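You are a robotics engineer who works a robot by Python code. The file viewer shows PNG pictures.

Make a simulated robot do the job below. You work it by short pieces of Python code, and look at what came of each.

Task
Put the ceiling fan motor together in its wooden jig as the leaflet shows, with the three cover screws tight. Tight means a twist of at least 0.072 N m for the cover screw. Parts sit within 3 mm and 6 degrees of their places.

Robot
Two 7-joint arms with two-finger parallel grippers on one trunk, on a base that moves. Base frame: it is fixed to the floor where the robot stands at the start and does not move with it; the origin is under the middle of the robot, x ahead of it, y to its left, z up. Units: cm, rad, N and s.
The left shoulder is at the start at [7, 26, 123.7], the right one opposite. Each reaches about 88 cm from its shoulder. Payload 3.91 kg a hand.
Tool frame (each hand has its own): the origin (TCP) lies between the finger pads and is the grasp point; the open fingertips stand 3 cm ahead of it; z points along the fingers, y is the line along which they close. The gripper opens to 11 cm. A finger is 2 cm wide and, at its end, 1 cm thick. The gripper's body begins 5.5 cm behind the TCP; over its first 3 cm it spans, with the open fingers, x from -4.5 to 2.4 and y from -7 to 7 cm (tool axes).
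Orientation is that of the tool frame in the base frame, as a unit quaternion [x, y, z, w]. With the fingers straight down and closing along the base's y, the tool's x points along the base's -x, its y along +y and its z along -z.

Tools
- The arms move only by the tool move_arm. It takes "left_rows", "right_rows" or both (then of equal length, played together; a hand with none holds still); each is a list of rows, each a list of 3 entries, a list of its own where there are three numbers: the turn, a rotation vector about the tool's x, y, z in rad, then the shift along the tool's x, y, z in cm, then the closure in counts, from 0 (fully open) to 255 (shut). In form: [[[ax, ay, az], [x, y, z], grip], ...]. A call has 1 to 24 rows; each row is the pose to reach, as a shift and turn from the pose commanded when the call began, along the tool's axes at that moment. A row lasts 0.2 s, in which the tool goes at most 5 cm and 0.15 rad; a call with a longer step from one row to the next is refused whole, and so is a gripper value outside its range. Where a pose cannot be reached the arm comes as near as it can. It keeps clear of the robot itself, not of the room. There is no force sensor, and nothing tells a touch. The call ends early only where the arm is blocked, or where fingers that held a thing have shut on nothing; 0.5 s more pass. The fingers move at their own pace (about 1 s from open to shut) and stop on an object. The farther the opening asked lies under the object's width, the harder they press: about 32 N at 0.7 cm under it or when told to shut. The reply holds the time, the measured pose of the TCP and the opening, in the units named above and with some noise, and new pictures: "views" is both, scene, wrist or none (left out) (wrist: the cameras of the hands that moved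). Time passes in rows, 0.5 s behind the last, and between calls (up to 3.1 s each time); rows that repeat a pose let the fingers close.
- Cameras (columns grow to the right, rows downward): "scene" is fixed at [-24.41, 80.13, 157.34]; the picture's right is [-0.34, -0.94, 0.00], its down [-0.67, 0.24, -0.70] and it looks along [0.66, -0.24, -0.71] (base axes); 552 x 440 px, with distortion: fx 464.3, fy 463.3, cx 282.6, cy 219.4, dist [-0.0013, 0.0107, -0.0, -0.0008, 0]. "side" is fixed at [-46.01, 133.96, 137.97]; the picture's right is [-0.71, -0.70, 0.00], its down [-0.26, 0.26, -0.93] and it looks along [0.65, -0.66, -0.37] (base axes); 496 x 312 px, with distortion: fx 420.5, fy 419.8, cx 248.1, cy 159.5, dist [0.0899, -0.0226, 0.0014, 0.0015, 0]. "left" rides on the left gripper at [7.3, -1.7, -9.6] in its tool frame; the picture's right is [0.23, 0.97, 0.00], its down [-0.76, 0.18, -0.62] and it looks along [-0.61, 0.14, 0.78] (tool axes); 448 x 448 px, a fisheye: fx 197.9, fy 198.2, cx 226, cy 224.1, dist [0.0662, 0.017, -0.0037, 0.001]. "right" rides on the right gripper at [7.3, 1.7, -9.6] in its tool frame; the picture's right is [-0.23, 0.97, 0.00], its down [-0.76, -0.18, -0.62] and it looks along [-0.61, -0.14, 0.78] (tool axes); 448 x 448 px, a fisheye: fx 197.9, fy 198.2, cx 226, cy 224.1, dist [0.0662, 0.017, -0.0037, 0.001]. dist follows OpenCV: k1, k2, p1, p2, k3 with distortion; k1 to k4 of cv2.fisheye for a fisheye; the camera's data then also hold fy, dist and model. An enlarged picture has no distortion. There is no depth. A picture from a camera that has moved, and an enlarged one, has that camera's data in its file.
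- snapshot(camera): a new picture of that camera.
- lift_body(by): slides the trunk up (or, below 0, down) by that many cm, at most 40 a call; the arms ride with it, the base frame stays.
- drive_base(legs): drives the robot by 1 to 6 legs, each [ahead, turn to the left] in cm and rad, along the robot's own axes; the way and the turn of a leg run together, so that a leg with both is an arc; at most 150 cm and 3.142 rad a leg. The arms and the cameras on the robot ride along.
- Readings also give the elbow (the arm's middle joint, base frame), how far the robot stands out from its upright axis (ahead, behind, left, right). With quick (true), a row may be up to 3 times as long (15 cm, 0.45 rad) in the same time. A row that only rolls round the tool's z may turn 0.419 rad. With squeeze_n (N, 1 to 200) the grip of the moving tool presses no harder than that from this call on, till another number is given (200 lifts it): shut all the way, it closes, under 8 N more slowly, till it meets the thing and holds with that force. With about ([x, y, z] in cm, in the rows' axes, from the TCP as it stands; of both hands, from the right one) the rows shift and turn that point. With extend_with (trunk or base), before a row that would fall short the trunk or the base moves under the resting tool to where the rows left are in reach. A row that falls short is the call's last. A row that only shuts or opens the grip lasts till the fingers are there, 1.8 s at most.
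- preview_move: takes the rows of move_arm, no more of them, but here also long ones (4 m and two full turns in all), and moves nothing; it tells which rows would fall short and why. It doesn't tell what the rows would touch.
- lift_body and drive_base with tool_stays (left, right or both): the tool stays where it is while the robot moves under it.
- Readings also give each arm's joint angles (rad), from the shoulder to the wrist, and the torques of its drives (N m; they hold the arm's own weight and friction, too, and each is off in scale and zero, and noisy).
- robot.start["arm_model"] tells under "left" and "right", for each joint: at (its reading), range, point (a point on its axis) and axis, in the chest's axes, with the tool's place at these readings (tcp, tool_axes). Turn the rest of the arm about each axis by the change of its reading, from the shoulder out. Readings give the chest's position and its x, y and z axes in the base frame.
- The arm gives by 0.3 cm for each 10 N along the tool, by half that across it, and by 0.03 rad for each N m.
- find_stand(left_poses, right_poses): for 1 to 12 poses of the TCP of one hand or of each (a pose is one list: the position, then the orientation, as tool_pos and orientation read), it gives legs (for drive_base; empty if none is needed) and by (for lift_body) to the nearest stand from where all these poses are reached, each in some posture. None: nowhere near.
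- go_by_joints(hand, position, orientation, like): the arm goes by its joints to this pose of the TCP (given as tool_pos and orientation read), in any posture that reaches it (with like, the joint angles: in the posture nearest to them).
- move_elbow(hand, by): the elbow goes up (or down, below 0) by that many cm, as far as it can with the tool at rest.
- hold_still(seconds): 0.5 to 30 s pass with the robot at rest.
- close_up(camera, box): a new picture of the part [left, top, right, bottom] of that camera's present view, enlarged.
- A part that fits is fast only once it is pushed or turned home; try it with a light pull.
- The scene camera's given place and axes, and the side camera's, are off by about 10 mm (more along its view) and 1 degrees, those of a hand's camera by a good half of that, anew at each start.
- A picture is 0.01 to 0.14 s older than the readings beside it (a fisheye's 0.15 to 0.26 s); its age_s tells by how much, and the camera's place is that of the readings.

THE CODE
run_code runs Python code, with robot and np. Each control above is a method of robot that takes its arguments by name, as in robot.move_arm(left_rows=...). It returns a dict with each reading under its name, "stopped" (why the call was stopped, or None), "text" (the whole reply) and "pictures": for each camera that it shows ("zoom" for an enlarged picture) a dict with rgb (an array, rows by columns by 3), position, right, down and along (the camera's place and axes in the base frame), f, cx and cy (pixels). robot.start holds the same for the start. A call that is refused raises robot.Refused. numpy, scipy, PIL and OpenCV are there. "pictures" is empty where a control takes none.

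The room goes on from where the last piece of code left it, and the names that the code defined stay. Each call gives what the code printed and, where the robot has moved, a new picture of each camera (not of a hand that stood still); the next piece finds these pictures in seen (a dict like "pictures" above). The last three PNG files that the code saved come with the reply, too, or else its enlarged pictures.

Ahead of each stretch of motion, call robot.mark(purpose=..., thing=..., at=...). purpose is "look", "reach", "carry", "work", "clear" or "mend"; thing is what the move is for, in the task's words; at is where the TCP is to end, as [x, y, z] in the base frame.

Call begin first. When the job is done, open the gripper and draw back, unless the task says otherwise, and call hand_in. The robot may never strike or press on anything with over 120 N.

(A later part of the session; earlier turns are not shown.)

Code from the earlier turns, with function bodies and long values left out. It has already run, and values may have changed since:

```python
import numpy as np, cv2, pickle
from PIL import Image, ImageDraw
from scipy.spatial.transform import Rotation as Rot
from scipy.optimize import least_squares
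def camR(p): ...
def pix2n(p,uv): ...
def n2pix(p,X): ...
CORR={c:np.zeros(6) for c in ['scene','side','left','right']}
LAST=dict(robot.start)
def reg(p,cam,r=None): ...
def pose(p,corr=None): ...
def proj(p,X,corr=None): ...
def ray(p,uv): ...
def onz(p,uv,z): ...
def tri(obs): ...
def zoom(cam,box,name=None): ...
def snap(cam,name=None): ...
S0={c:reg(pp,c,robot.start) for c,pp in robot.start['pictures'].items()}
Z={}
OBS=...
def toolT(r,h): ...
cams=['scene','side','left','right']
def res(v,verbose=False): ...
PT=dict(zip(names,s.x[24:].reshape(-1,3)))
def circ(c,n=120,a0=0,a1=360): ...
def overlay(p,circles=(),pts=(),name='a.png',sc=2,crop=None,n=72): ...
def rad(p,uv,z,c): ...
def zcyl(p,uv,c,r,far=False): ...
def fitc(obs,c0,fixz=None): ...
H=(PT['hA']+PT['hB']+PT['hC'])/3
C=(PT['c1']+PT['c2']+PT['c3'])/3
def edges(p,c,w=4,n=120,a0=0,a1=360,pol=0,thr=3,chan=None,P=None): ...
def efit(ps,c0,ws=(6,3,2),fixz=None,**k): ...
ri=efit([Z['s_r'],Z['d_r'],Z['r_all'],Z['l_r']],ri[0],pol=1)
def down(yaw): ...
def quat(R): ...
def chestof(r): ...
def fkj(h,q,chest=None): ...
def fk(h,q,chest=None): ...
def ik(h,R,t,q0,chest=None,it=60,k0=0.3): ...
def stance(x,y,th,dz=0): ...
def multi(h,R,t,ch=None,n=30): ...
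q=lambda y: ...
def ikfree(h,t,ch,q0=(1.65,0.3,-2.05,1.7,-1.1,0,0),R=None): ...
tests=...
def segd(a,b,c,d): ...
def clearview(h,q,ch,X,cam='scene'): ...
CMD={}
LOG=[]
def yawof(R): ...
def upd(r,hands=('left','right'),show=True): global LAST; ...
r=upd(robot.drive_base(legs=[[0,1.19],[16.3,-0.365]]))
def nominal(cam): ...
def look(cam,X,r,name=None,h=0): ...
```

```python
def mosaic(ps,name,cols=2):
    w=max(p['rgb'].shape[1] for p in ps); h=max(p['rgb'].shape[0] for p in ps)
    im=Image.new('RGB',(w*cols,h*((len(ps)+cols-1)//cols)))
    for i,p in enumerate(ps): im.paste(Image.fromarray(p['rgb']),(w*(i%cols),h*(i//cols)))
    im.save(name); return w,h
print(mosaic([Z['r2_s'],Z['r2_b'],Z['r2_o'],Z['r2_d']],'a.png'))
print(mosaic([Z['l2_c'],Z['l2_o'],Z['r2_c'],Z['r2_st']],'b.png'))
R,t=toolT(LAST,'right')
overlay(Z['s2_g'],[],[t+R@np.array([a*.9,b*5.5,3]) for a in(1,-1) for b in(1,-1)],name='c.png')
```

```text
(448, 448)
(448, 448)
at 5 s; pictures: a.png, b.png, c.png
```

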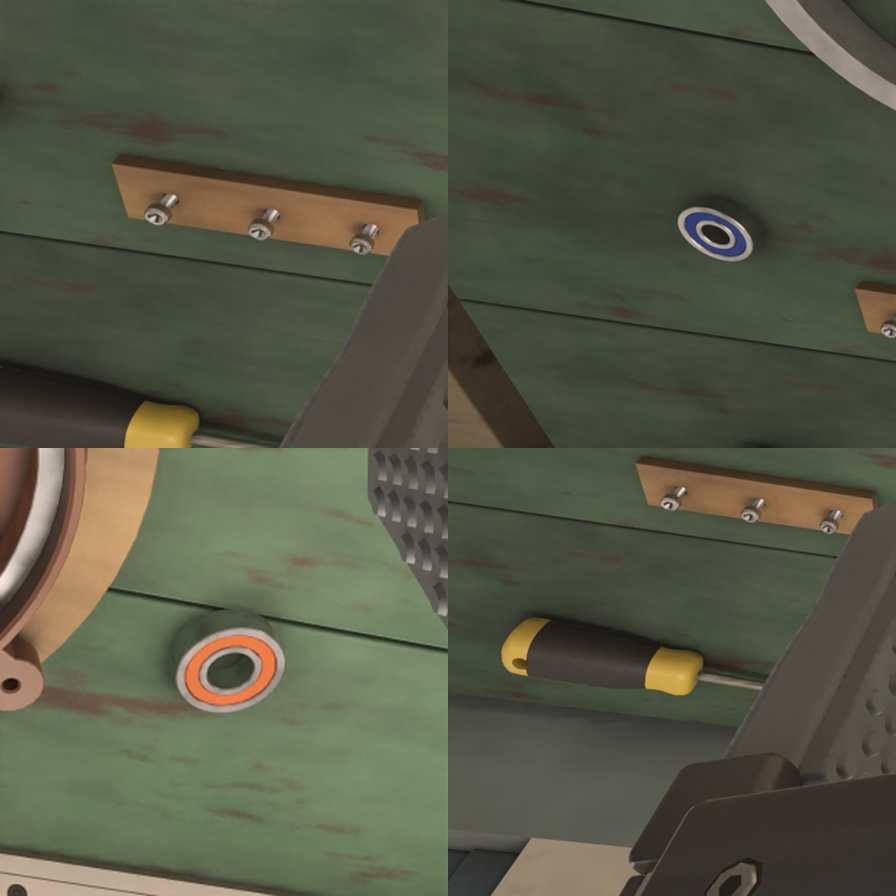

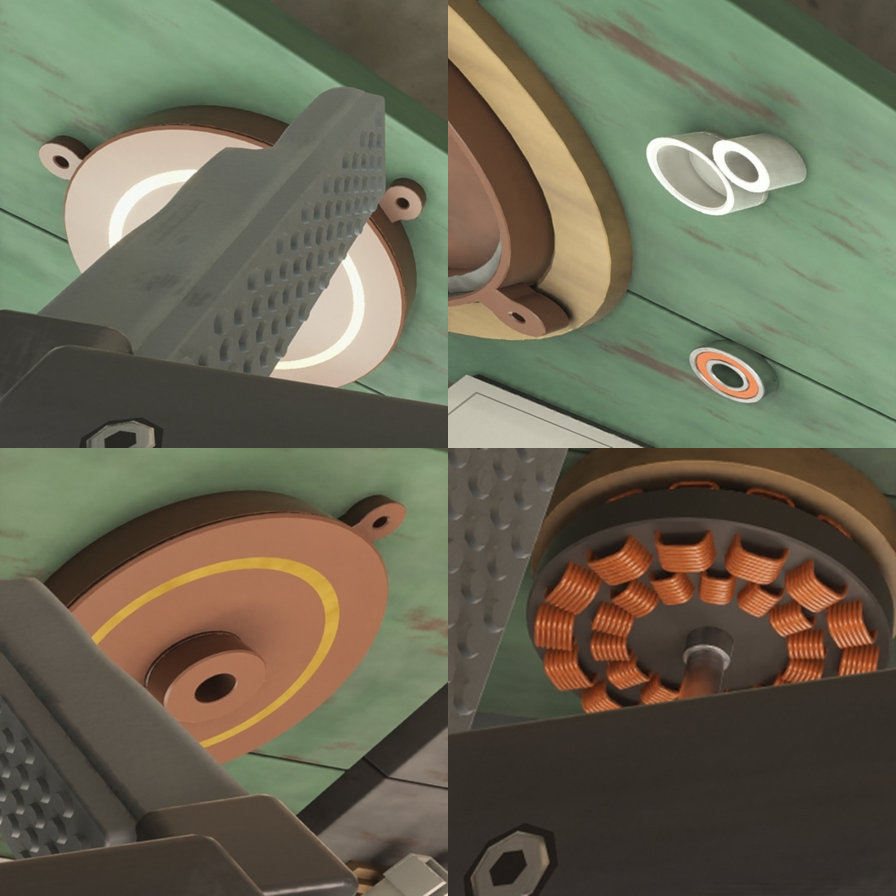

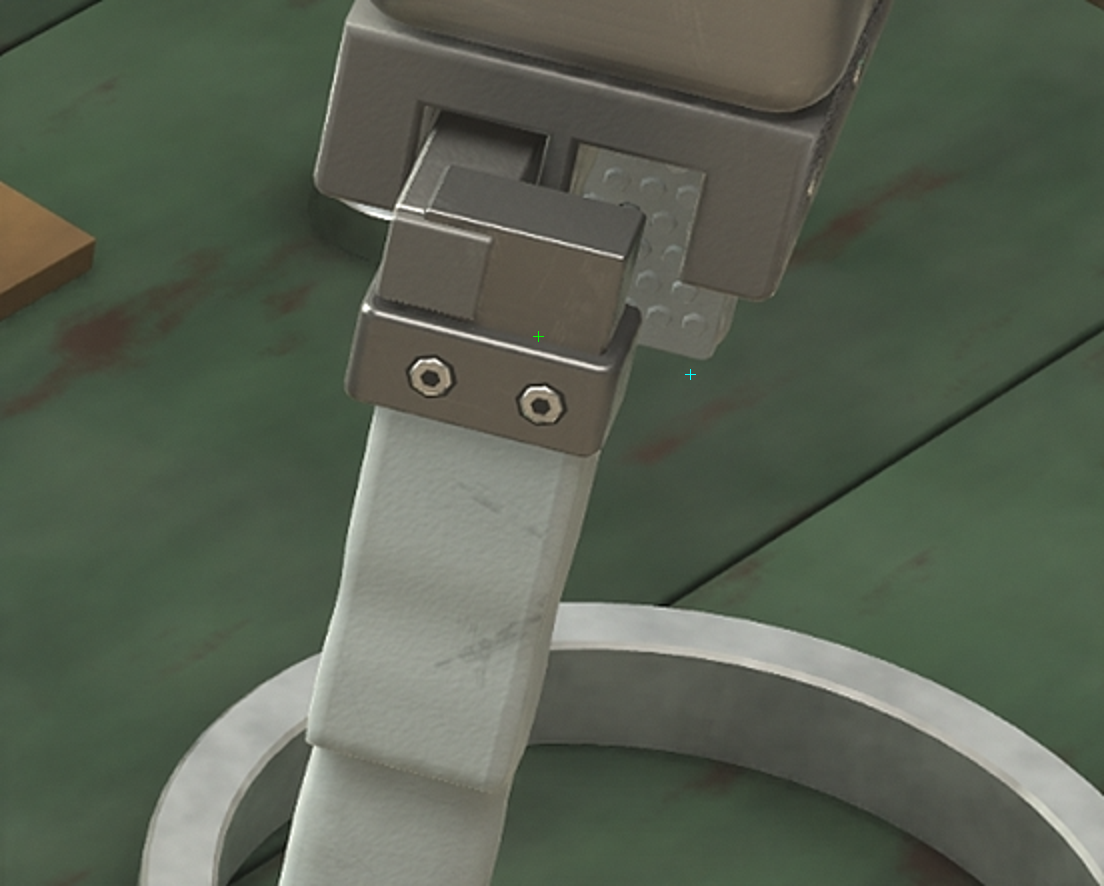

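```python
ps=[]
for h in('left','right'):
    R,t=toolT(LAST,h)
    for b in(-1,1):
        Z[f'{h}_f{b}']=look(h,t+R@np.array([0,b*5.5,2.6]),1.2); ps.append(Z[f'{h}_f{b}'])
        print(h,b,proj(ps[-1],[t+R@np.array([a*.9,b*5.5,3]) for a in(1,-1)]).tolist())
mosaic(ps,'a.png')
Z['d2_lg']=look('side',[-5.8,77.4,106],7); Z['s2_rg']=look('scene',[22.5,43.9,107.3],3)
print(mosaic([Z['d2_lg'],Z['s2_rg']],'b.png'))
R,t=toolT(LAST,'left');print(proj(Z['d2_lg'],[t+R@np.array([a*.9,b*5.5,3]) for a in(1,-1) for b in(1,-1)]))
R,t=toolT(LAST,'right');print(proj(Z['s2_rg'],[t+R@np.array([a*.9,6.5,3]) for a in(1,-1)]))
```

```text
left -1 [[246.01875625108482, 173.29444633015493], [247.82816616240626, 332.21287184721007]]
left 1 [[216.81345700938272, 174.34265602418913], [142.6713268927282, 307.4583161433461]]
right -1 [[205.83964917953722, 160.8535975559237], [275.1119898343165, 287.12418668359777]]
right 1 [[188.28970621462173, 162.71073420233841], [188.45508571345954, 308.135449805723]]
(552, 443)
[[309.866 283.489]
 [242.417 112.414]
 [242.488 283.963]
 [183.502 112.701]]
[[303.979 265.203]
 [215.375 240.28 ]]
at 5 s; pictures: a.png, b.png
```

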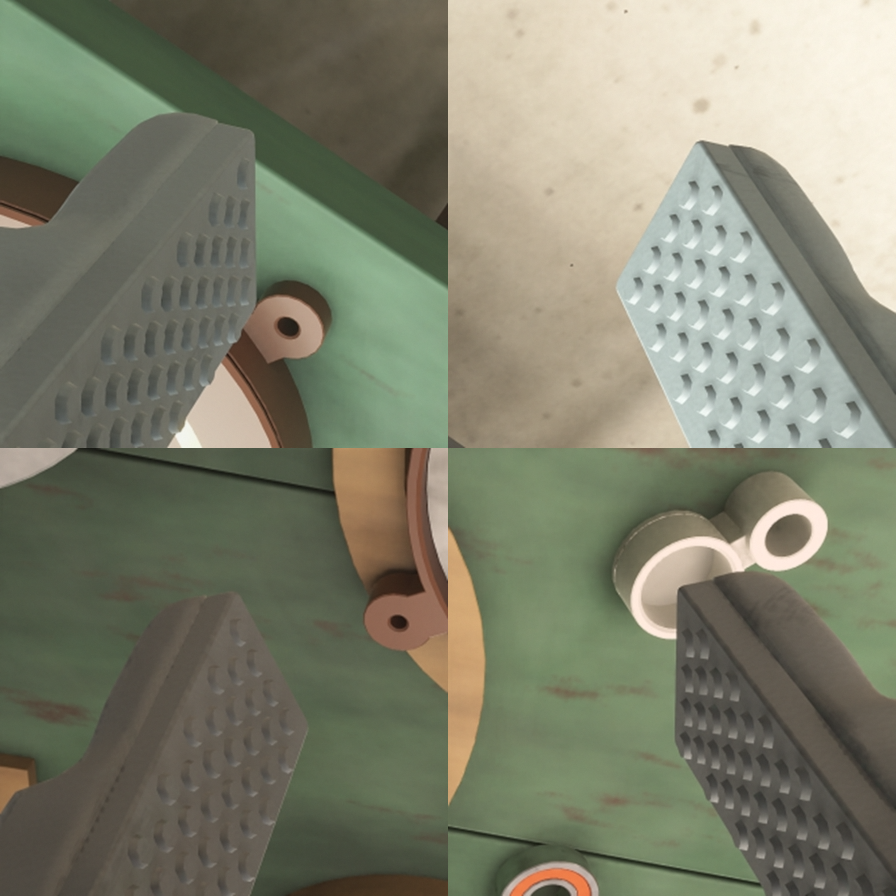

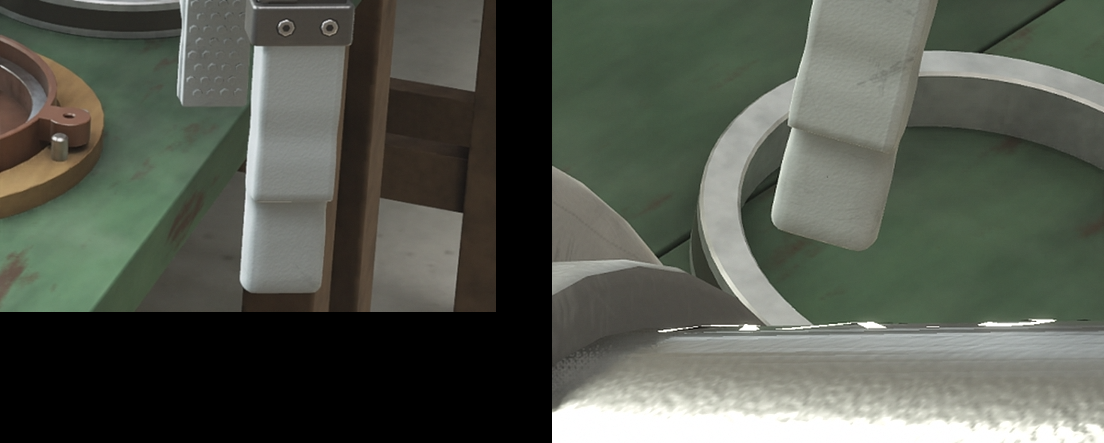

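```python
for k,p in Z.items():
    p['read']=LAST if ('2_' in k or '_f' in k) else robot.start
for p in S0.values(): p['read']=robot.start
def add(n,*o): OBS.setdefault(n,[]).extend(o)
add('hA',('r2_h',(281.7,76.3)));add('hB',('r2_h',(360.5,355.5)),('l2_o',(70,318)));add('hC',('r2_h',(67.5,305.5)),('right_f-1',(398,174)))
add('sc3',('r2_s',(156,216)));add('sc2',('r2_s',(260,232)));add('sc1',('r2_s',(361,247)))
add('blue',('r2_b',(268,234)));add('orange',('r2_o',(231,222)),('l2_o',(279,375)))
add('c2',('l2_c',(61,161)));add('c3',('left_f-1',(288,326)),('r2_c',(381,73)));add('boss',('r2_c',(215,240)))
add('clipL',('l2_o',(242,176)));add('clipS',('l2_o',(293,166)),('right_f1',(340,87)))
FO=[('d_lg',(291,208),'left',(-1,-1)),('d_lg',(321,215),'left',(1,-1)),('d_lg',(150,264),'left',(1,1)),
('s_lg',(448,266),'left',(-1,-1)),('s_lg',(474,298),'left',(1,-1)),('s_lg',(121,380),'left',(1,1)),
('d_rg',(225,264),'right',(1,1)),('d_rg',(300,232),'right',(-1,-1)),('d_rg',(329,238),'right',(1,-1)),
('left_f-1',(254,128),'left',(1,-1)),('left_f-1',(257,299),'left',(-1,-1)),('left_f1',(249,140),'left',(1,1)),('left_f1',(167,288),'left',(-1,1)),
('right_f-1',(237,143),'right',(1,-1)),('right_f-1',(309,279),'right',(-1,-1)),('right_f1',(229,140),'right',(1,1)),('right_f1',(227,295),'right',(-1,1)),
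('d2_lg',(183,107),'left',(-1,-1)),('s2_g',(356,181),'right',(1,-1))]
def pose(p,corr=None):
    corr=CORR if corr is None else corr; c=corr[p['cam']]
    if 'R0' not in p or p.get('R0id')!=id(p): p['R0']=camR(p); p['R0id']=id(p)
    R0=p['R0']; R=R0@cv2.Rodrigues(np.array(c[:3]))[0]; t=np.array(p['position'],float)+R0@c[3:]
    if p['cam'] in('left','right') and 'read' in p:
        d=corr.get((p['cam'],p['read']['clock']))
        if d is not None: R=cv2.Rodrigues(np.array(d[:3]))[0]@R; t=t+d[3:]
        if p['read']['clock']==0 and 'T0' in corr:
            M=cv2.Rodrigues(np.array(corr['T0'][:3]))[0]; R=M@R; t=M@t+corr['T0'][3:]
    return R,t
def nominal(cam):
    if cam in('scene','side'): return S0[cam]
    R0,t0=toolT(robot.start,cam); p=dict(S0[cam]); R,t=toolT(LAST,cam); M=R@R0.T
    p['position']=t+M@(p['position']-t0); p['read']=LAST; p.pop('R0',None)
    for k in('right','down','along'): p[k]=M@p[k]
    return p
CORR['T0']=np.zeros(6); CORR['fing']=np.zeros(6)
SAMEZ=[('hA','hB'),('hA','hC'),('c1','c2'),('c1','c3'),('sc1','sc2'),('sc2','sc3')]
def BA(verbose=True,sT=1.0,sp=1.0):
    global PT
    names=list(OBS); keys=cams+['T0','fing']+sorted({(Z[k]['cam'],Z[k]['read']['clock']) for n in names for k,uv in OBS[n] if Z[k]['cam'] in('left','right')})
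    for k in keys: CORR.setdefault(k,np.zeros(6))
    X0=np.array([PT[n] if n in PT else tri([(Z[k],uv) for k,uv in OBS[n]])[0] for n in names]); nk=6*len(keys)
    by={}
    for i,n in enumerate(names):
        for k,uv in OBS[n]: by.setdefault(k,[]).append((i,*uv))
    by={k:np.array(v) for k,v in by.items()}
    TT=[toolT(Z[k]['read'],h) for k,uv,h,pt in FO]
    def res(v,verbose=False):
        corr={c:v[6*i:6*i+6] for i,c in enumerate(keys)}; XX=v[nk:].reshape(-1,3); X=dict(zip(names,XX)); out=[]
        for k,a in by.items():
            e=proj(Z[k],XX[a[:,0].astype(int)],corr)-a[:,1:]; out+=list(e.ravel()/0.6)
            if verbose:
                for i,ee in zip(a[:,0],e):
                    if np.abs(ee).max()>1.3: print(names[int(i)],k,ee)
        fg=np.array([1,5.51,3])+corr['fing'][:3]
        for (k,uv,h,pt),(R,t) in zip(FO,TT):
            P=t+R@(fg*[pt[0],pt[1],1]); own=Z[k]['cam']==h
            if own: e=proj(Z[k],P,{h:corr[h]})[0]-uv
            else:
                if Z[k]['read']['clock']==0: P=cv2.Rodrigues(np.array(corr['T0'][:3]))[0]@P+corr['T0'][3:]
                e=proj(Z[k],P,corr)[0]-uv
            out+=list(e/3)
            if verbose and np.abs(e).max()>3: print(h,k,e)
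        for c in keys:
            if c in cams: s=1 if c in('scene','side') else .6; sg=np.r_[[.0175]*3,1,1,1.5]*s
            elif c=='T0': sg=np.r_[.002,.002,.02,1,1,.1]*sT
            elif c=='fing': sg=np.r_[.04,.05,.1,1,1,1]
            else: sg=np.r_[[.0015]*3,[.05]*3]*sp
            out+=list(corr[c]/sg)
        for a,b in SAMEZ: out.append((X[a][2]-X[b][2])/0.01)
        out.append((X['blue'][2]-X['orange'][2]+.1)/0.05)
        return np.array(out)
    s=least_squares(res,np.r_[np.concatenate([CORR[k] for k in keys]),X0.ravel()],loss='soft_l1',f_scale=2,x_scale='jac',max_nfev=30)
    for i,c in enumerate(keys): CORR[c]=s.x[6*i:6*i+6]
    PT=dict(zip(names,s.x[nk:].reshape(-1,3))); print('cost',s.cost)
    if verbose:
        res(s.x,True)
        for c in keys: print(c,np.degrees(CORR[c][:3]) if c!='fing' else CORR[c][:3],CORR[c][3:])
        for n in PT: print(n,PT[n])
BA(False,sT=1e-3); BA()
```

```text
cost 87.61489034863227
cost 60.12372465349435
hA r_h [-0.194 -1.706]
hB r_h [-1.41   1.109]
hB r_all [ 1.66  -0.368]
seat r_all [0.538 1.576]
blue d_r [0.444 1.571]
left s_lg [-2.591  5.981]
left s_lg [0.368 3.772]
left left_f-1 [-1.36  3.85]
left d2_lg [-6.211 -4.913]
scene [-1.088 -0.289 -0.522] [0.442 1.282 0.366]
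side [ 0.258 -0.057 -0.357] [ 0.564  0.564 -0.723]
left [-0.758  0.144 -0.287] [-0.318  0.809  0.451]
right [ 0.014 -0.255  0.262] [-0.405 -0.283 -0.392]
T0 [-0.011 -0.004  0.156] [-0.251  0.383  0.054]
fing [-0.047  0.009 -0.006] [-0.  0.  0.]
('left', 0.0) [-0.035  0.063 -0.005] [-0.075  0.014 -0.023]
('left', 5.2) [ 0.099  0.015 -0.019] [0.027 0.028 0.019]
('right', 0.0) [-0.062  0.025 -0.002] [-0.006  0.005 -0.01 ]
('right', 5.2) [ 0.056 -0.006 -0.005] [ 0.044 -0.004  0.017]
hA [28.924 43.547 84.681]
hB [39.856 57.002 84.68 ]
hC [46.022 40.799 84.682]
seat [38.251 47.094 83.497]
c1 [28.386 86.82  82.759]
c2 [25.854 69.663 82.759]
c3 [12.194 80.429 82.758]
boss [22.144 79.022 86.42 ]
orange [36.416 63.655 83.009]
clipL [25.382 58.15  83.849]
clipS [22.693 59.185 84.024]
blue [64.208 15.789 82.935]
sc1 [62.322 31.702 83.824]
sc2 [63.758 27.954 83.824]
sc3 [65.181 24.194 83.823]
shaft [65.066 49.869 96.08 ]
cap [56.334 38.886 86.89 ]
at 5 s; pictures: none, as the robot has not moved
```

```python
H=(PT['hA']+PT['hB']+PT['hC'])/3
ch=chestof(LAST)
for t in [(-10,78,95),(-10,78,90),(-5,78,92),(-14,78,92),(-10,82,92),(-6,74,92),(-18,76,92)]:
    o=ikfree('left',t,ch,R=down(55)); print(t,o[0],round(o[2],2),[[float(clearview('left',o[0],ch,X,c)) for X in(H,PT['hA'],PT['hB'],H+[0,0,12])] for c in('scene','side')])
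```

```text
(-10, 78, 95) [ 1.71   1.545 -1.79   1.925 -1.466 -0.026  2.101] 0.0 [[15.2, 14.6, 13.6, 18.2], [12.5, 7.4, 17.1, 12.7]]
(-10, 78, 90) [ 1.531  1.522 -1.799  1.88  -1.318 -0.084  2.069] 0.15 [[18.8, 17.6, 17.3, 22.0], [12.9, 7.7, 17.4, 12.7]]
(-5, 78, 92) [ 1.733  1.409 -1.958  1.916 -1.35  -0.053  2.218] 0.12 [[15.2, 14.4, 13.1, 18.4], [9.3, 3.9, 14.1, 9.2]]
(-14, 78, 92) [ 1.425  1.62  -1.626  1.873 -1.379 -0.054  1.969] 0.09 [[19.4, 18.2, 18.3, 22.3], [15.7, 10.8, 20.1, 15.7]]
(-10, 82, 92) [ 1.68   1.471 -1.884  1.72  -1.369 -0.021  1.967] 0.1 [[18.7, 17.5, 17.5, 21.6], [10.1, 5.1, 14.4, 10.0]]
(-6, 74, 92) [ 1.678  1.476 -1.893  2.084 -1.38  -0.097  2.318] 0.09 [[13.5, 12.9, 11.9, 16.9], [12.8, 7.2, 17.8, 12.7]]
(-18, 76, 92) [ 1.16   1.735 -1.442  1.923 -1.29  -0.035  1.909] 0.18 [[20.8, 19.3, 20.4, 23.7], [20.0, 15.1, 24.2, 20.0]]
at 5 s; pictures: none, as the robot has not moved
```

```python
robot.mark(purpose='clear',thing='left arm out of the view of the jig, into its working posture',at=[-11,78,93])
o=ikfree('left',(-11,78,93),ch,R=down(70)); print(o)
r=upd(robot.go_by_joints(hand='left',position=[-11,78,93],orientation=quat(down(70)),like=[float(x) for x in o[0]]))
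print(r['text'])
```

```text
(array([ 1.774,  1.561, -1.929,  1.904, -1.425, -0.05 , -3.961]), np.float64(7.711925918110373e-13), np.float64(0.04133580842358131))
t=7.3 left pos [-11.06  77.98  92.9 ] yaw 70.0 zaxis [ 0.002 -0.003 -1.   ] open 11.03 q [-0.365  1.909 -0.216  1.957 -0.906  0.086  2.424] tau [ 8.61 17.27  5.3  -1.28 -0.06  0.04  0.07]
t=7.3 right pos [ 26.66  40.06 110.27] yaw 46.4 zaxis [ 0.003 -0.001 -1.   ] open 11.02 q [ 1.951 -0.169 -1.422  2.053 -1.461  0.368 -2.442] tau [15.14  3.85  9.06 -1.11  0.   -0.03  0.07]
clock: 7.3
left_tool_pos: [-11.06, 77.98, 92.9]
left_orientation: [-0.574, 0.819, -0.002, 0.0]
left_opening: 11.03
left_joint angles: [-0.365, 1.909, -0.216, 1.957, -0.906, 0.086, 2.424]
left_joint torques: [8.61, 17.27, 5.3, -1.28, -0.06, 0.04, 0.07]
left_elbow: [-26.27, 66.56, 133.92]
right_tool_pos: [26.66, 40.06, 110.27]
right_orientation: [-0.394, 0.919, -0.001, 0.001]
right_opening: 11.02
right_joint angles: [1.951, -0.169, -1.422, 2.053, -1.461, 0.368, -2.442]
right_joint torques: [15.14, 3.85, 9.06, -1.11, 0.0, -0.03, 0.07]
right_elbow: [49.18, 31.98, 137.82]
trunk travel left (down, up): [-74.7, 19.3]
robot x, y, heading: [9.17, 14.09, 0.812]
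stands out: [49.2, 28.4, 69.5, 32.5]
chest position: [8.92, 13.89, 123.76]
chest axes: [[0.6894, 0.7244, -0.0004], [-0.7244, 0.6894, -0.0009], [-0.0004, 0.0009, 1.0]]
at 7 s; pictures: scene, left, side
```

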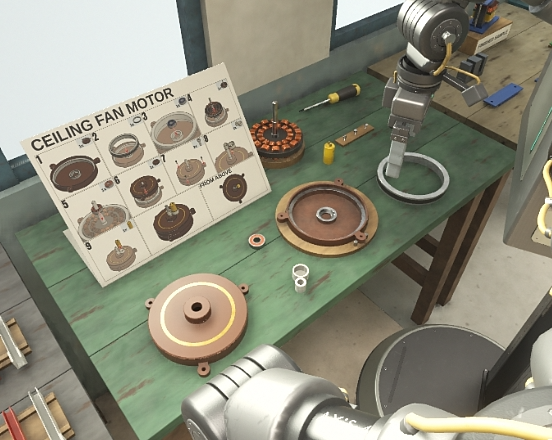

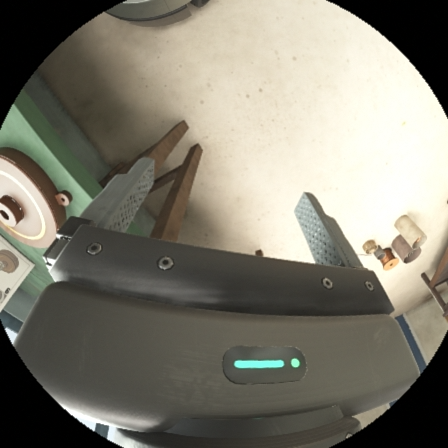

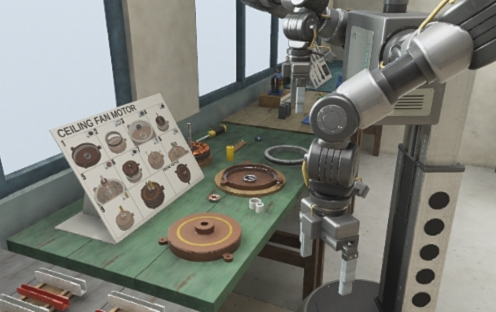

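```python
from scipy.spatial.transform import Slerp
GRIP={'left':0,'right':0}
def cnt(w): return int(np.clip(round(255*(1-w/11.0)),0,255))
def sync(h): CMD[h]=toolT(LAST,h)
def path(h,wps,blend=4,vmax=4.0,wmax=0.13,ease=True,n=None,start=None):
    R0,t0=CMD[h] if start is None else start
    Ts=[t0]+[np.array(w[1],float) for w in wps]; Rs=[R0]
    for w in wps: Rs.append(Rs[-1] if w[0] is None else w[0])
    L=[max(np.linalg.norm(Ts[i+1]-Ts[i])/vmax,Rot.from_matrix(Rs[i].T@Rs[i+1]).magnitude()/wmax,1e-4) for i in range(len(wps))]
    S=np.r_[0,np.cumsum(L)]; s=np.linspace(0,S[-1],1001); Ts=np.array(Ts)
    P=np.stack([np.interp(s,S,Ts[:,k]) for k in range(3)],1); Q=Slerp(S,Rot.from_matrix(Rs))(np.clip(s,0,S[-1])).as_quat()
    for i in range(1,len(Q)):
        if Q[i]@Q[i-1]<0: Q[i]*=-1
    Y=np.c_[P,Q]; Y0=Y.copy(); at=lambda x:np.array([np.interp(x,s,Y0[:,k]) for k in range(7)])
    for i in range(1,len(wps)):
        b=min(blend/vmax,L[i-1]/2,L[i]/2); m=np.abs(s-S[i])<b; u=((s[m]-S[i]+b)/2/b)[:,None]
        Y[m]=(1-u)**2*at(S[i]-b)+2*u*(1-u)*at(S[i])+u*u*at(S[i]+b)
    if n is None: n=max(1,int(np.ceil(S[-1]+(1 if ease and S[-1]>1 else 0))))
    w=np.ones(n)
    if ease and n>2: w[0]=w[-1]=.5
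    return [(Rot.from_quat(y[3:]).as_matrix(),y[:3]) for y in map(at,np.cumsum(w)/w.sum()*S[-1])]
def rowsof(h,ps,g=None):
    R0,t0=CMD[h]; g=GRIP[h] if g is None else g; g=[g]*len(ps) if np.isscalar(g) else g
    return [[[float(x) for x in Rot.from_matrix(R0.T@R).as_rotvec()],[float(x) for x in R0.T@(t-t0)],int(gg)] for (R,t),gg in zip(ps,g)]
def run(P,G={},show=True,**kw):
    n=max(len(p) for p in P.values()); P={h:list(p)+[p[-1]]*(n-len(p)) for h,p in P.items()}
    G={h:(lambda g:[g]*n if np.isscalar(g) else list(g)+[g[-1]]*(n-len(g)))(G.get(h,GRIP[h])) for h in P}
    k=int(np.ceil(n/24)); cuts=np.linspace(0,n,k+1).round().astype(int)
    for a,b in zip(cuts[:-1],cuts[1:]):
        r=robot.move_arm(**{h+'_rows':rowsof(h,P[h][a:b],G[h][a:b]) for h in P},**kw)
        for h in P: CMD[h]=P[h][b-1]; GRIP[h]=G[h][b-1]
        upd(r,tuple(P),show and(b==n or bool(r['stopped'])))
        extra=[l for l in r['text'].split('\n') if not l.startswith(('clock','left_','right_','trunk travel','robot x','stands out','chest '))]
        if extra: print(extra)
        if r['stopped']: break
    return r
def go(h,wps,g=None,sq=None,**k):
    return run({h:path(h,wps,**k)},{} if g is None else {h:g},**({} if sq is None else {'squeeze_n':sq}))
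def prev(h,wps,**k):
    ps=path(h,wps,**k); n=len(ps)
    if n>24: ps=path(h,wps,**{**k,'n':24})
    print(n,'rows:',robot.preview_move(**{h+'_rows':rowsof(h,ps)})['text'])
sync('left');sync('right')
for k in['s_r','d_r','r_all','l_r','r2_r']: print(k,efit([Z[k]],[42.95,23,84.1,7.1],ws=(8,4,2),pol=1,fixz=84.1))
ri=efit([Z[k] for k in['s_r','d_r','r_all','l_r','r2_r']],[42.95,23,84.1,7.1],pol=1);print(ri)
def dirv(a): return np.array([np.cos(np.radians(a)),np.sin(np.radians(a)),0])
gp=ri[0][:3]+7.72*dirv(50); print(gp)
prev('right',[(down(-40),[*gp[:2],94]),(None,[*gp[:2],86.1])])
```

```text
s_r (array([42.924, 22.989, 84.1  ,  7.139]), [(120, 0.004)])
d_r (array([42.99 , 22.983, 84.1  ,  7.107]), [(120, 0.024)])
r_all (array([42.997, 22.915, 84.1  ,  7.161]), [(102, 0.007)])
l_r (array([43.078, 22.932, 84.1  ,  7.133]), [(120, 0.012)])
r2_r (array([42.932, 22.969, 84.1  ,  7.137]), [(120, 0.008)])
(array([42.992, 22.947, 84.072,  7.141]), [(120, 0.032), (120, 0.028), (102, 0.021), (120, 0.068), (120, 0.031)])
[47.954 28.861 84.072]
15 rows: every row is in reach
at 7 s; pictures: scene, side
```

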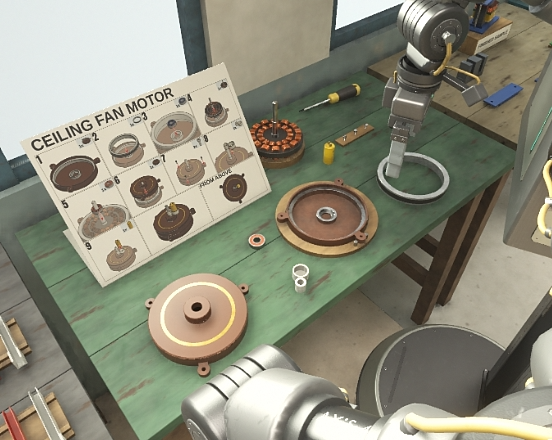

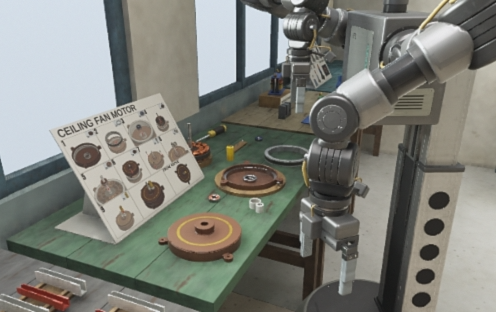

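```python
robot.mark(purpose='reach',thing='rotor ring',at=[float(gp[0]),float(gp[1]),86.1])
r=go('right',[(down(-40),[*gp[:2],97]),(None,[*gp[:2],92])],g=cnt(3.5))
Z['r3_h']=look('right',H,10.5); Z['r3_r']=look('right',ri[0][:3],8.8)
for n in('hA','hB','hC','seat','orange','clipS','boss'): Z['r3_'+n]=look('right',PT[n],2.5 if n=='seat' else 1.5)
R,t=toolT(LAST,'right'); Z['s3_g']=look('scene',t,4); Z['d3_g']=look('side',t,4)
ks=['hA','hB','hC','seat','orange','clipS']
mosaic([Z['r3_'+n] for n in ks],'a.png',3); print([(n,proj(Z['r3_'+n],PT[n])[0]) for n in ks])
mosaic([Z['s3_g'],Z['d3_g']],'b.png')
def tips(h):
    R,t=toolT(LAST,h); w=LAST[h+'_opening']/2; return [t+R@np.array([a*.96,b*w,3]) for a in(1,-1) for b in(1,-1)]
print(proj(Z['s3_g'],tips('right')),proj(Z['d3_g'],tips('right')))
```

```text
t=10.6 right pos [47.91 28.97 91.92] yaw -39.6 zaxis [-0.004 -0.001 -1.   ] open 3.49 q [ 1.703  0.428 -1.998  2.293 -1.204 -0.148 -1.396] tau [18.28 -0.25  8.56  1.3  -0.01 -0.12  0.09] err [-0.044  0.109 -0.08 ] [-0.001  0.004  0.007]
["right joints allow a turn about the tool's z of: [4.363, -1.571]"]
Traceback (most recent call last):
  File "code27", line 5, in <module>
    for n in('hA','hB','hC','seat','orange','clipS','boss'): Z['r3_'+n]=look('right',PT[n],2.5 if n=='seat' else 1.5)
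                                                                        ~~~~^^^^^^^^^^^^^^^^^^^^^^^^^^^^^^^^^^^^^^^^^
  File "code20", line 13, in look
    z=zoom(cam,np.round(b),name); z['read']=LAST; return z
  File "code7", line 62, in zoom
    r=robot.close_up(camera=cam,box=[float(x) for x in box])
Refused: -65.0 is not a number from 0 to 448
at 11 s; pictures: scene, right, side, 071_zoom.png, 072_zoom.png
```

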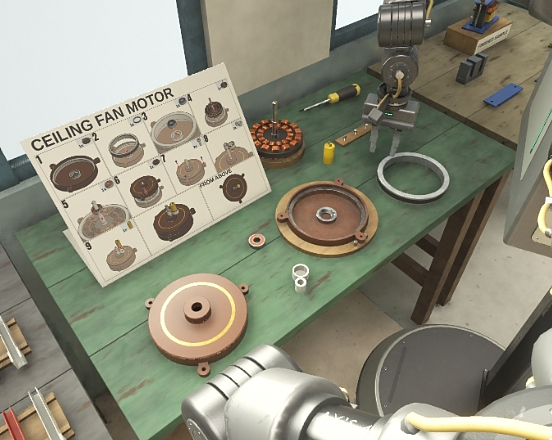

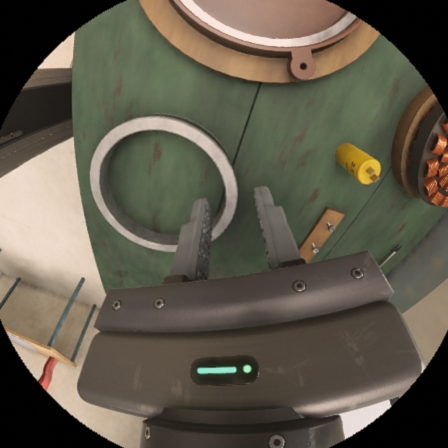

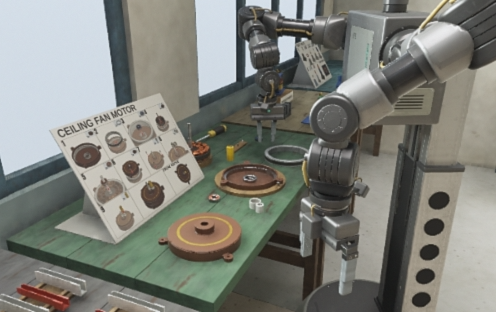

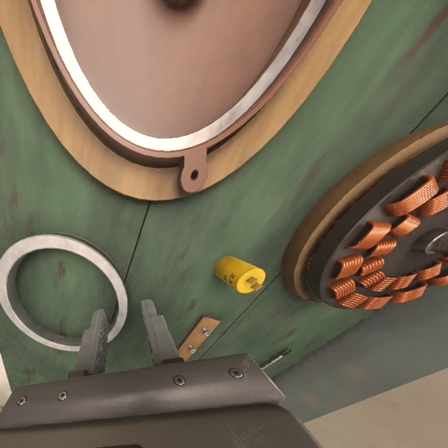

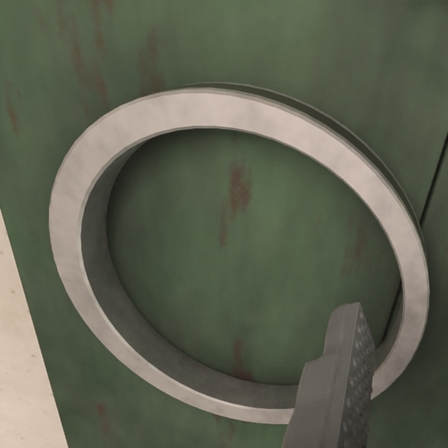

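```python
def tips(h):
    R,t=toolT(LAST,h); w=LAST[h+'_opening']/2; return [t+R@np.array([a*.96,b*w,3]) for a in(1,-1) for b in(1,-1)]
ks=['hC','sc1','cap']
for n in ks: Z['r3_'+n]=look('right',PT[n],1.5 if n!='sc1' else 4)
R,t=toolT(LAST,'right'); Z['s3_g']=look('scene',t,4); Z['d3_g']=look('side',t,4); Z['r3_f']=look('right',t+[0,0,-2.5],2.3)
mosaic([Z['r3_'+n] for n in ks+['f']],'a.png',2); print([(n,proj(Z['r3_'+n],PT[n])[0]) for n in ks],proj(Z['r3_sc1'],PT['sc2']),proj(Z['r3_f'],tips('right')))
mosaic([Z['s3_g'],Z['d3_g']],'b.png')
print(proj(Z['s3_g'],tips('right')),proj(Z['d3_g'],tips('right')))
print(efit([Z['r3_r']],[42.95,23,84.1,7.1],ws=(8,4,2),pol=1,fixz=84.1))
overlay(Z['r3_r'],[ri[0],[*ri[0][:3],8.33]],name='c.png')
```

```text
[('hC', array([200.407, 261.132])), ('sc1', array([212.001, 241.936])), ('cap', array([192.293, 248.773]))] [[ 91.958 383.706]] [[363.903 108.532]
 [ 33.251 178.955]
 [389.897 262.855]
 [ 82.756 323.072]]
[[194.841 310.994]
 [314.249 336.985]
 [208.869 272.879]
 [327.009 298.279]] [[209.285 229.902]
 [287.322 227.562]
 [203.82  215.988]
 [280.948 213.706]]
(array([43.233, 22.455, 84.1  ,  7.07 ]), [(107, 0.007)])
at 11 s; pictures: a.png, b.png, c.png
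```

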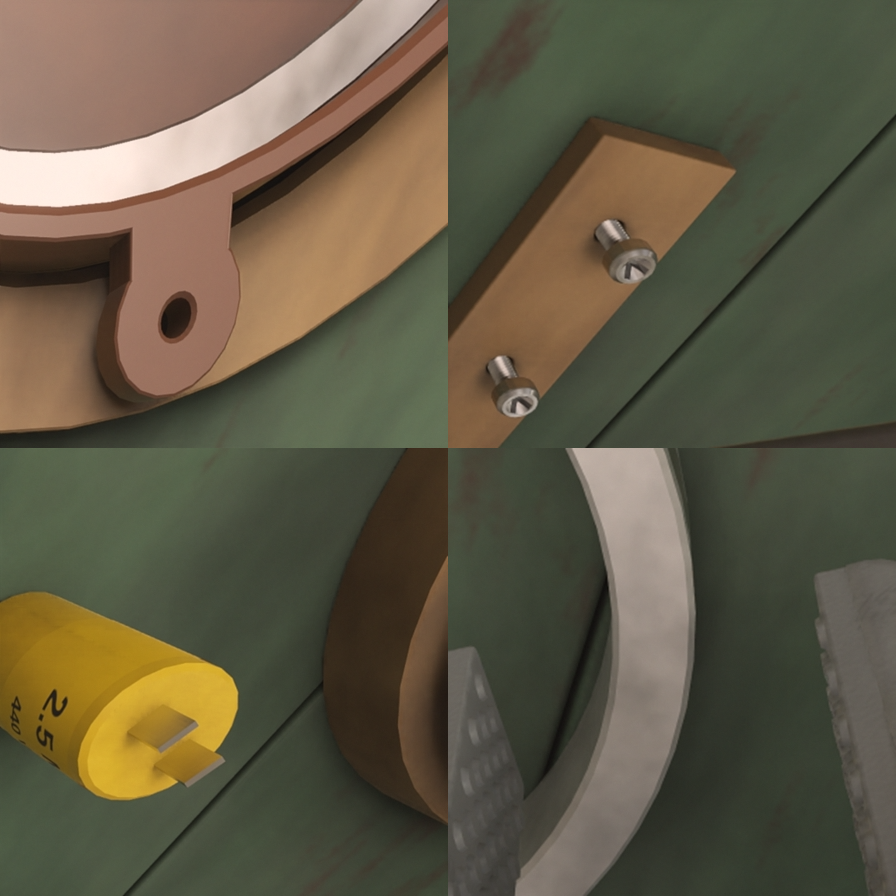

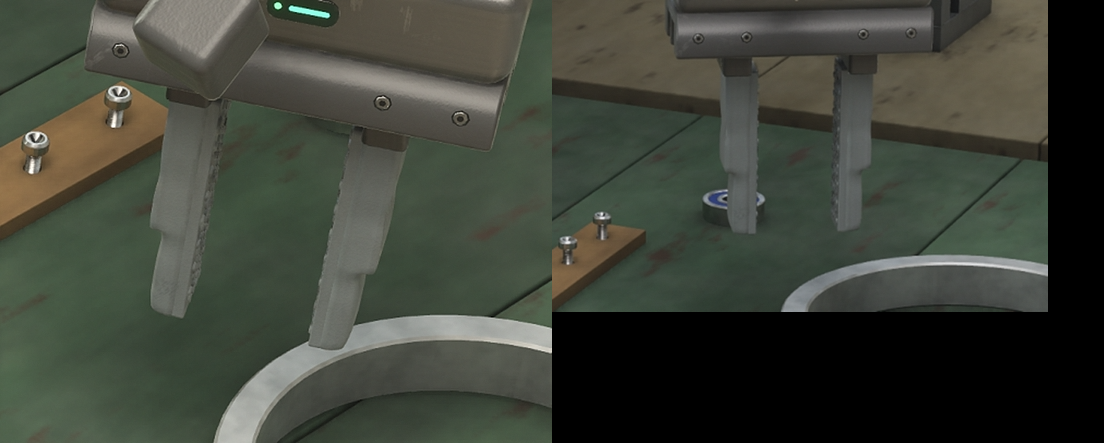

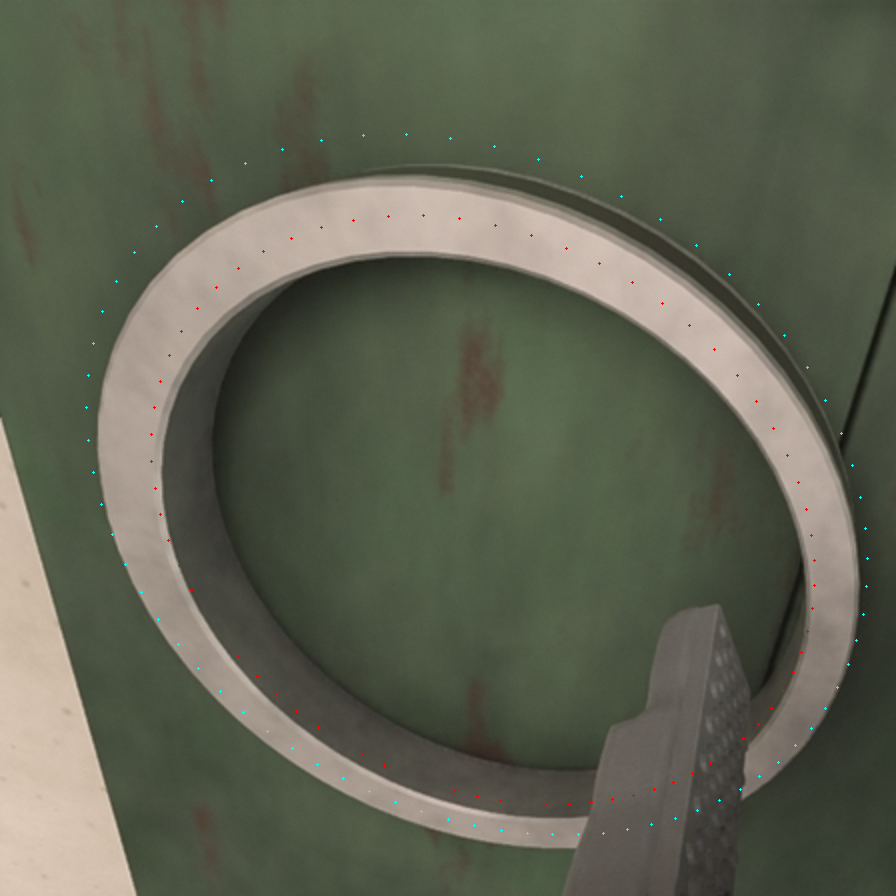

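```python
add('hC',('r3_hC',(177,317)));add('sc1',('r3_sc1',(185,267)));add('sc2',('r3_sc1',(70,404)));add('cap',('r3_cap',(163,283)))
def addc(n,k,c0,**kw):
    c,q=efit([Z[k]],c0,fixz=c0[2],**kw); add(n,(k,tuple(proj(Z[k],c[:3])[0]))); return c,q
for k in['s_r','d_r','r_all','l_r','r2_r','r3_r']: print(k,addc('ring',k,[42.95,23,84.1,7.1] if k!='r3_r' else [43.23,22.45,84.1,7.07],ws=(8,4,2),pol=1))
FO+=[('r3_f',(366,126),'right',(1,1)),('r3_f',(26,198),'right',(1,-1)),('r3_f',(76,345),'right',(-1,-1)),
('s3_g',(185,318),'right',(1,1)),('s3_g',(308,345),'right',(1,-1)),('s3_g',(201,274),'right',(-1,1)),('d3_g',(204,233),'right',(1,1)),('d3_g',(286,231),'right',(1,-1))]
def BA(verbose=True,sT=1.0,sp=(0.005,0.25),nfev=25):
    global PT
    names=list(OBS); keys=cams+['T0','fing']+sorted({(Z[k]['cam'],Z[k]['read']['clock']) for n in names for k,uv in OBS[n] if Z[k]['cam'] in('left','right')}|{(h,Z[k]['read']['clock']) for k,uv,h,pt in FO if Z[k]['cam']!=h})
    for k in keys: CORR.setdefault(k,np.zeros(6))
    X0=np.array([PT[n] if n in PT else tri([(Z[k],uv) for k,uv in OBS[n]])[0] for n in names]); nk=6*len(keys)
    by={}
    for i,n in enumerate(names):
        for k,uv in OBS[n]: by.setdefault(k,[]).append((i,*uv))
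    by={k:np.array(v) for k,v in by.items()}
    def res(v,verbose=False):
        corr={c:v[6*i:6*i+6] for i,c in enumerate(keys)}; XX=v[nk:].reshape(-1,3); X=dict(zip(names,XX)); out=[]
        for k,a in by.items():
            e=proj(Z[k],XX[a[:,0].astype(int)],corr)-a[:,1:]; out+=list(e.ravel()/0.7)
            if verbose:
                for i,ee in zip(a[:,0],e):
                    if np.abs(ee).max()>1.5: print(names[int(i)],k,ee)
        for (k,uv,h,pt) in FO:
            rd=Z[k]['read']; fg=np.array([1,rd[h+'_opening']/2,3])+corr['fing'][:3]
            R,t=truetool(h,rd,corr,Z[k] if Z[k]['cam']==h else None)
            e=proj(Z[k],t+R@(fg*[pt[0],pt[1],1]),corr)[0]-uv; out+=list(e/2)
            if verbose and np.abs(e).max()>3: print(h,k,e)
        for c in keys:
            if c in cams: s=1 if c in('scene','side') else .5; sg=np.r_[[.012]*3,.7,.7,1.2]*s
            elif c=='T0': sg=np.r_[.002,.002,.005,.3,.3,.05]*sT
            elif c=='fing': sg=np.r_[.04,.05,.05,1,1,1]
            else: sg=np.r_[[sp[0]]*3,[sp[1]]*3]
            out+=list(corr[c]/sg)
        for a,b in SAMEZ: out.append((X[a][2]-X[b][2])/0.01)
        out.append((X['blue'][2]-X['orange'][2]+.1)/0.03)
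        return np.array(out)
    s=least_squares(res,np.r_[np.concatenate([CORR[k] for k in keys]),X0.ravel()],loss='soft_l1',f_scale=2,x_scale='jac',max_nfev=nfev)
    for i,c in enumerate(keys): CORR[c]=s.x[6*i:6*i+6]
    PT=dict(zip(names,s.x[nk:].reshape(-1,3))); print('cost',s.cost)
    if verbose:
        res(s.x,True)
        for c in keys: print(c,np.degrees(CORR[c][:3]) if c!='fing' else CORR[c][:3],CORR[c][3:])
        print({n:PT[n].round(2).tolist() for n in PT})
MNT={}
for h in('left','right'):
    L=[]
    for k in [k for k in Z if Z[k]['cam']==h]:
        R,t=toolT(Z[k]['read'],h); L.append(np.r_[Rot.from_matrix(R.T@camR(Z[k])).as_rotvec(),R.T@(Z[k]['position']-t)])
    L=np.unique(np.array(L).round(4),axis=0); print(L); m=L.mean(0); MNT[h]=(Rot.from_rotvec(m[:3]).as_matrix(),m[3:])
def truetool(h,rd,corr=None,p=None):
    corr=CORR if corr is None else corr
    if p is None: R,t=toolT(rd,h); tc=t+R@MNT[h][1]
    else: R=camR(p)@MNT[h][0].T; tc=np.array(p['position'],float)
    d=corr.get((h,rd['clock']))
    if d is not None: R=cv2.Rodrigues(np.array(d[:3]))[0]@R; tc=tc+d[3:]
    if rd['clock']==0: M=cv2.Rodrigues(np.array(corr['T0'][:3]))[0]; R=M@R; tc=M@tc+corr['T0'][3:]
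    return R,tc-R@MNT[h][1]
BA()
print(truetool('right',LAST),toolT(LAST,'right'))
```

```text
s_r (array([42.924, 22.989, 84.1  ,  7.139]), [(120, 0.004)])
d_r (array([42.99 , 22.983, 84.1  ,  7.107]), [(120, 0.024)])
r_all (array([42.997, 22.915, 84.1  ,  7.161]), [(102, 0.007)])
l_r (array([43.078, 22.932, 84.1  ,  7.133]), [(120, 0.012)])
r2_r (array([42.932, 22.969, 84.1  ,  7.137]), [(120, 0.008)])
r3_r (array([43.233, 22.455, 84.1  ,  7.07 ]), [(107, 0.007)])
[[-0.569 -0.451  1.29   7.154 -1.795 -9.486]
 [-0.568 -0.451  1.288  7.487 -1.736 -9.433]]
[[-0.479 -0.603  1.724  7.32   1.601 -9.673]
 [-0.478 -0.601  1.724  7.505  1.688 -9.668]
 [-0.478 -0.604  1.724  7.315  1.649 -9.643]]
cost 80.76420720940688
hA r_h [-0.522 -1.546]
hB r_all [ 1.747 -0.326]
seat r_all [0.473 1.653]
clipS s_o [0.997 1.581]
left s_lg [-0.651  5.05 ]
left left_f-1 [-1.354  3.778]
left d2_lg [-6.172 -3.694]
right s2_g [-3.167 -2.267]
right r3_f [ 0.571 -4.848]
right s3_g [-3.358  3.717]
scene [-1.224 -0.069 -0.528] [0.097 0.962 0.028]
side [ 0.196  0.108 -0.378] [ 0.191  0.382 -1.167]
left [-0.77   0.122 -0.435] [-0.244  0.687  0.204]
right [ 0.131 -0.177  0.257] [-0.403 -0.362 -0.641]
T0 [-0.027 -0.007 -0.014] [-0.065  0.149  0.005]
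fing [-0.027  0.072 -0.001] [-0. -0. -0.]
('left', 0.0) [ 0.097  0.183 -0.073] [-0.009  0.178  0.11 ]
('left', 5.2) [ 0.575 -0.08  -0.133] [-0.022 -0.026 -0.   ]
('right', 0.0) [-0.132 -0.043 -0.045] [-0.036 -0.068  0.015]
('right', 5.2) [ 0.219 -0.152 -0.167] [ 0.22  -0.18  -0.028]
('right', 10.6) [0.247 0.059 0.099] [-0.004  0.057  0.004]
{'hA': [29.0, 43.38, 84.63], 'hB': [40.02, 56.9, 84.63], 'hC': [46.15, 40.58, 84.63], 'seat': [38.38, 46.94, 83.44], 'c1': [28.5, 86.91, 82.74], 'c2': [25.95, 69.67, 82.74], 'c3': [12.24, 80.52, 82.74], 'boss': [22.25, 79.09, 86.42], 'orange': [36.57, 63.6, 82.95], 'clipL': [25.46, 58.09, 83.8], 'clipS': [22.76, 59.13, 83.97], 'blue': [64.36, 15.42, 82.85], 'sc1': [62.53, 31.39, 83.72], 'sc2': [63.97, 27.63, 83.72], 'sc3': [65.39, 23.86, 83.72], 'shaft': [65.34, 49.68, 96.05], 'cap': [56.57, 38.71, 86.84], 'ring': [43.09, 22.65, 83.99]}
(array([[-0.771,  0.636, -0.005],
       [ 0.636,  0.771,  0.004],
       [ 0.007, -0.001, -1.   ]]), array([47.906, 29.077, 91.894])) (array([[-0.77 ,  0.638, -0.004],
       [ 0.638,  0.77 , -0.001],
       [ 0.003, -0.003, -1.   ]]), array([47.91, 28.97, 91.92]))
at 11 s; pictures: none, as the robot has not moved
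```

```python
H=(PT['hA']+PT['hB']+PT['hC'])/3
gp=PT['ring']+7.74*dirv(50.4); print(gp,H)
tgt=np.array([gp[0],gp[1],86.03])-[-0.04,0.2,-0.1]
r=go('right',[(None,tgt)],vmax=3)
R,t=toolT(LAST,'right'); Z['s4_g']=look('scene',t-[0,0,2],4); Z['d4_g']=look('side',t-[0,0,2],4); Z['r4_f']=look('right',t+[0,0,-2.5],2.5); Z['r4_r']=look('right',PT['ring'],8.6)
mosaic([Z['s4_g'],Z['d4_g'],Z['r4_f'],Z['r4_r']],'a.png')
print(R.T@(Z['r4_f']['position']-t))
print(efit([Z['r4_r']],[*PT['ring'],7.14],ws=(8,4,2),pol=1,fixz=83.99),efit([Z['r3_r']],[*PT['ring'],7.14],ws=(8,4,2),pol=1,fixz=83.99),efit([Z['s_r']],[*PT['ring'],7.14],ws=(8,4,2),pol=1,fixz=83.99))
```

```text
[48.028 28.614 83.985] [38.392 46.955 84.627]
t=12.4 right pos [48.1  28.33 86.16] yaw -40.2 zaxis [-0.004  0.001 -1.   ] open 3.49 q [ 1.574  0.424 -2.066  2.213 -1.159 -0.284 -1.475] tau [17.21  1.    7.55  2.37 -0.06 -0.03  0.08] err [ 0.032 -0.084  0.03 ] [ 0.001  0.004 -0.004]
["right joints allow a turn about the tool's z of: [4.363, -1.396]"]
[ 7.295  1.521 -9.695]
(array([43.212, 22.25 , 83.99 ,  7.162]), [(105, 0.007)]) (array([43.105, 22.698, 83.99 ,  7.122]), [(106, 0.01)]) (array([43.089, 22.634, 83.99 ,  7.178]), [(120, 0.012)])
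at 12 s; pictures: scene, right, side, a.png
```

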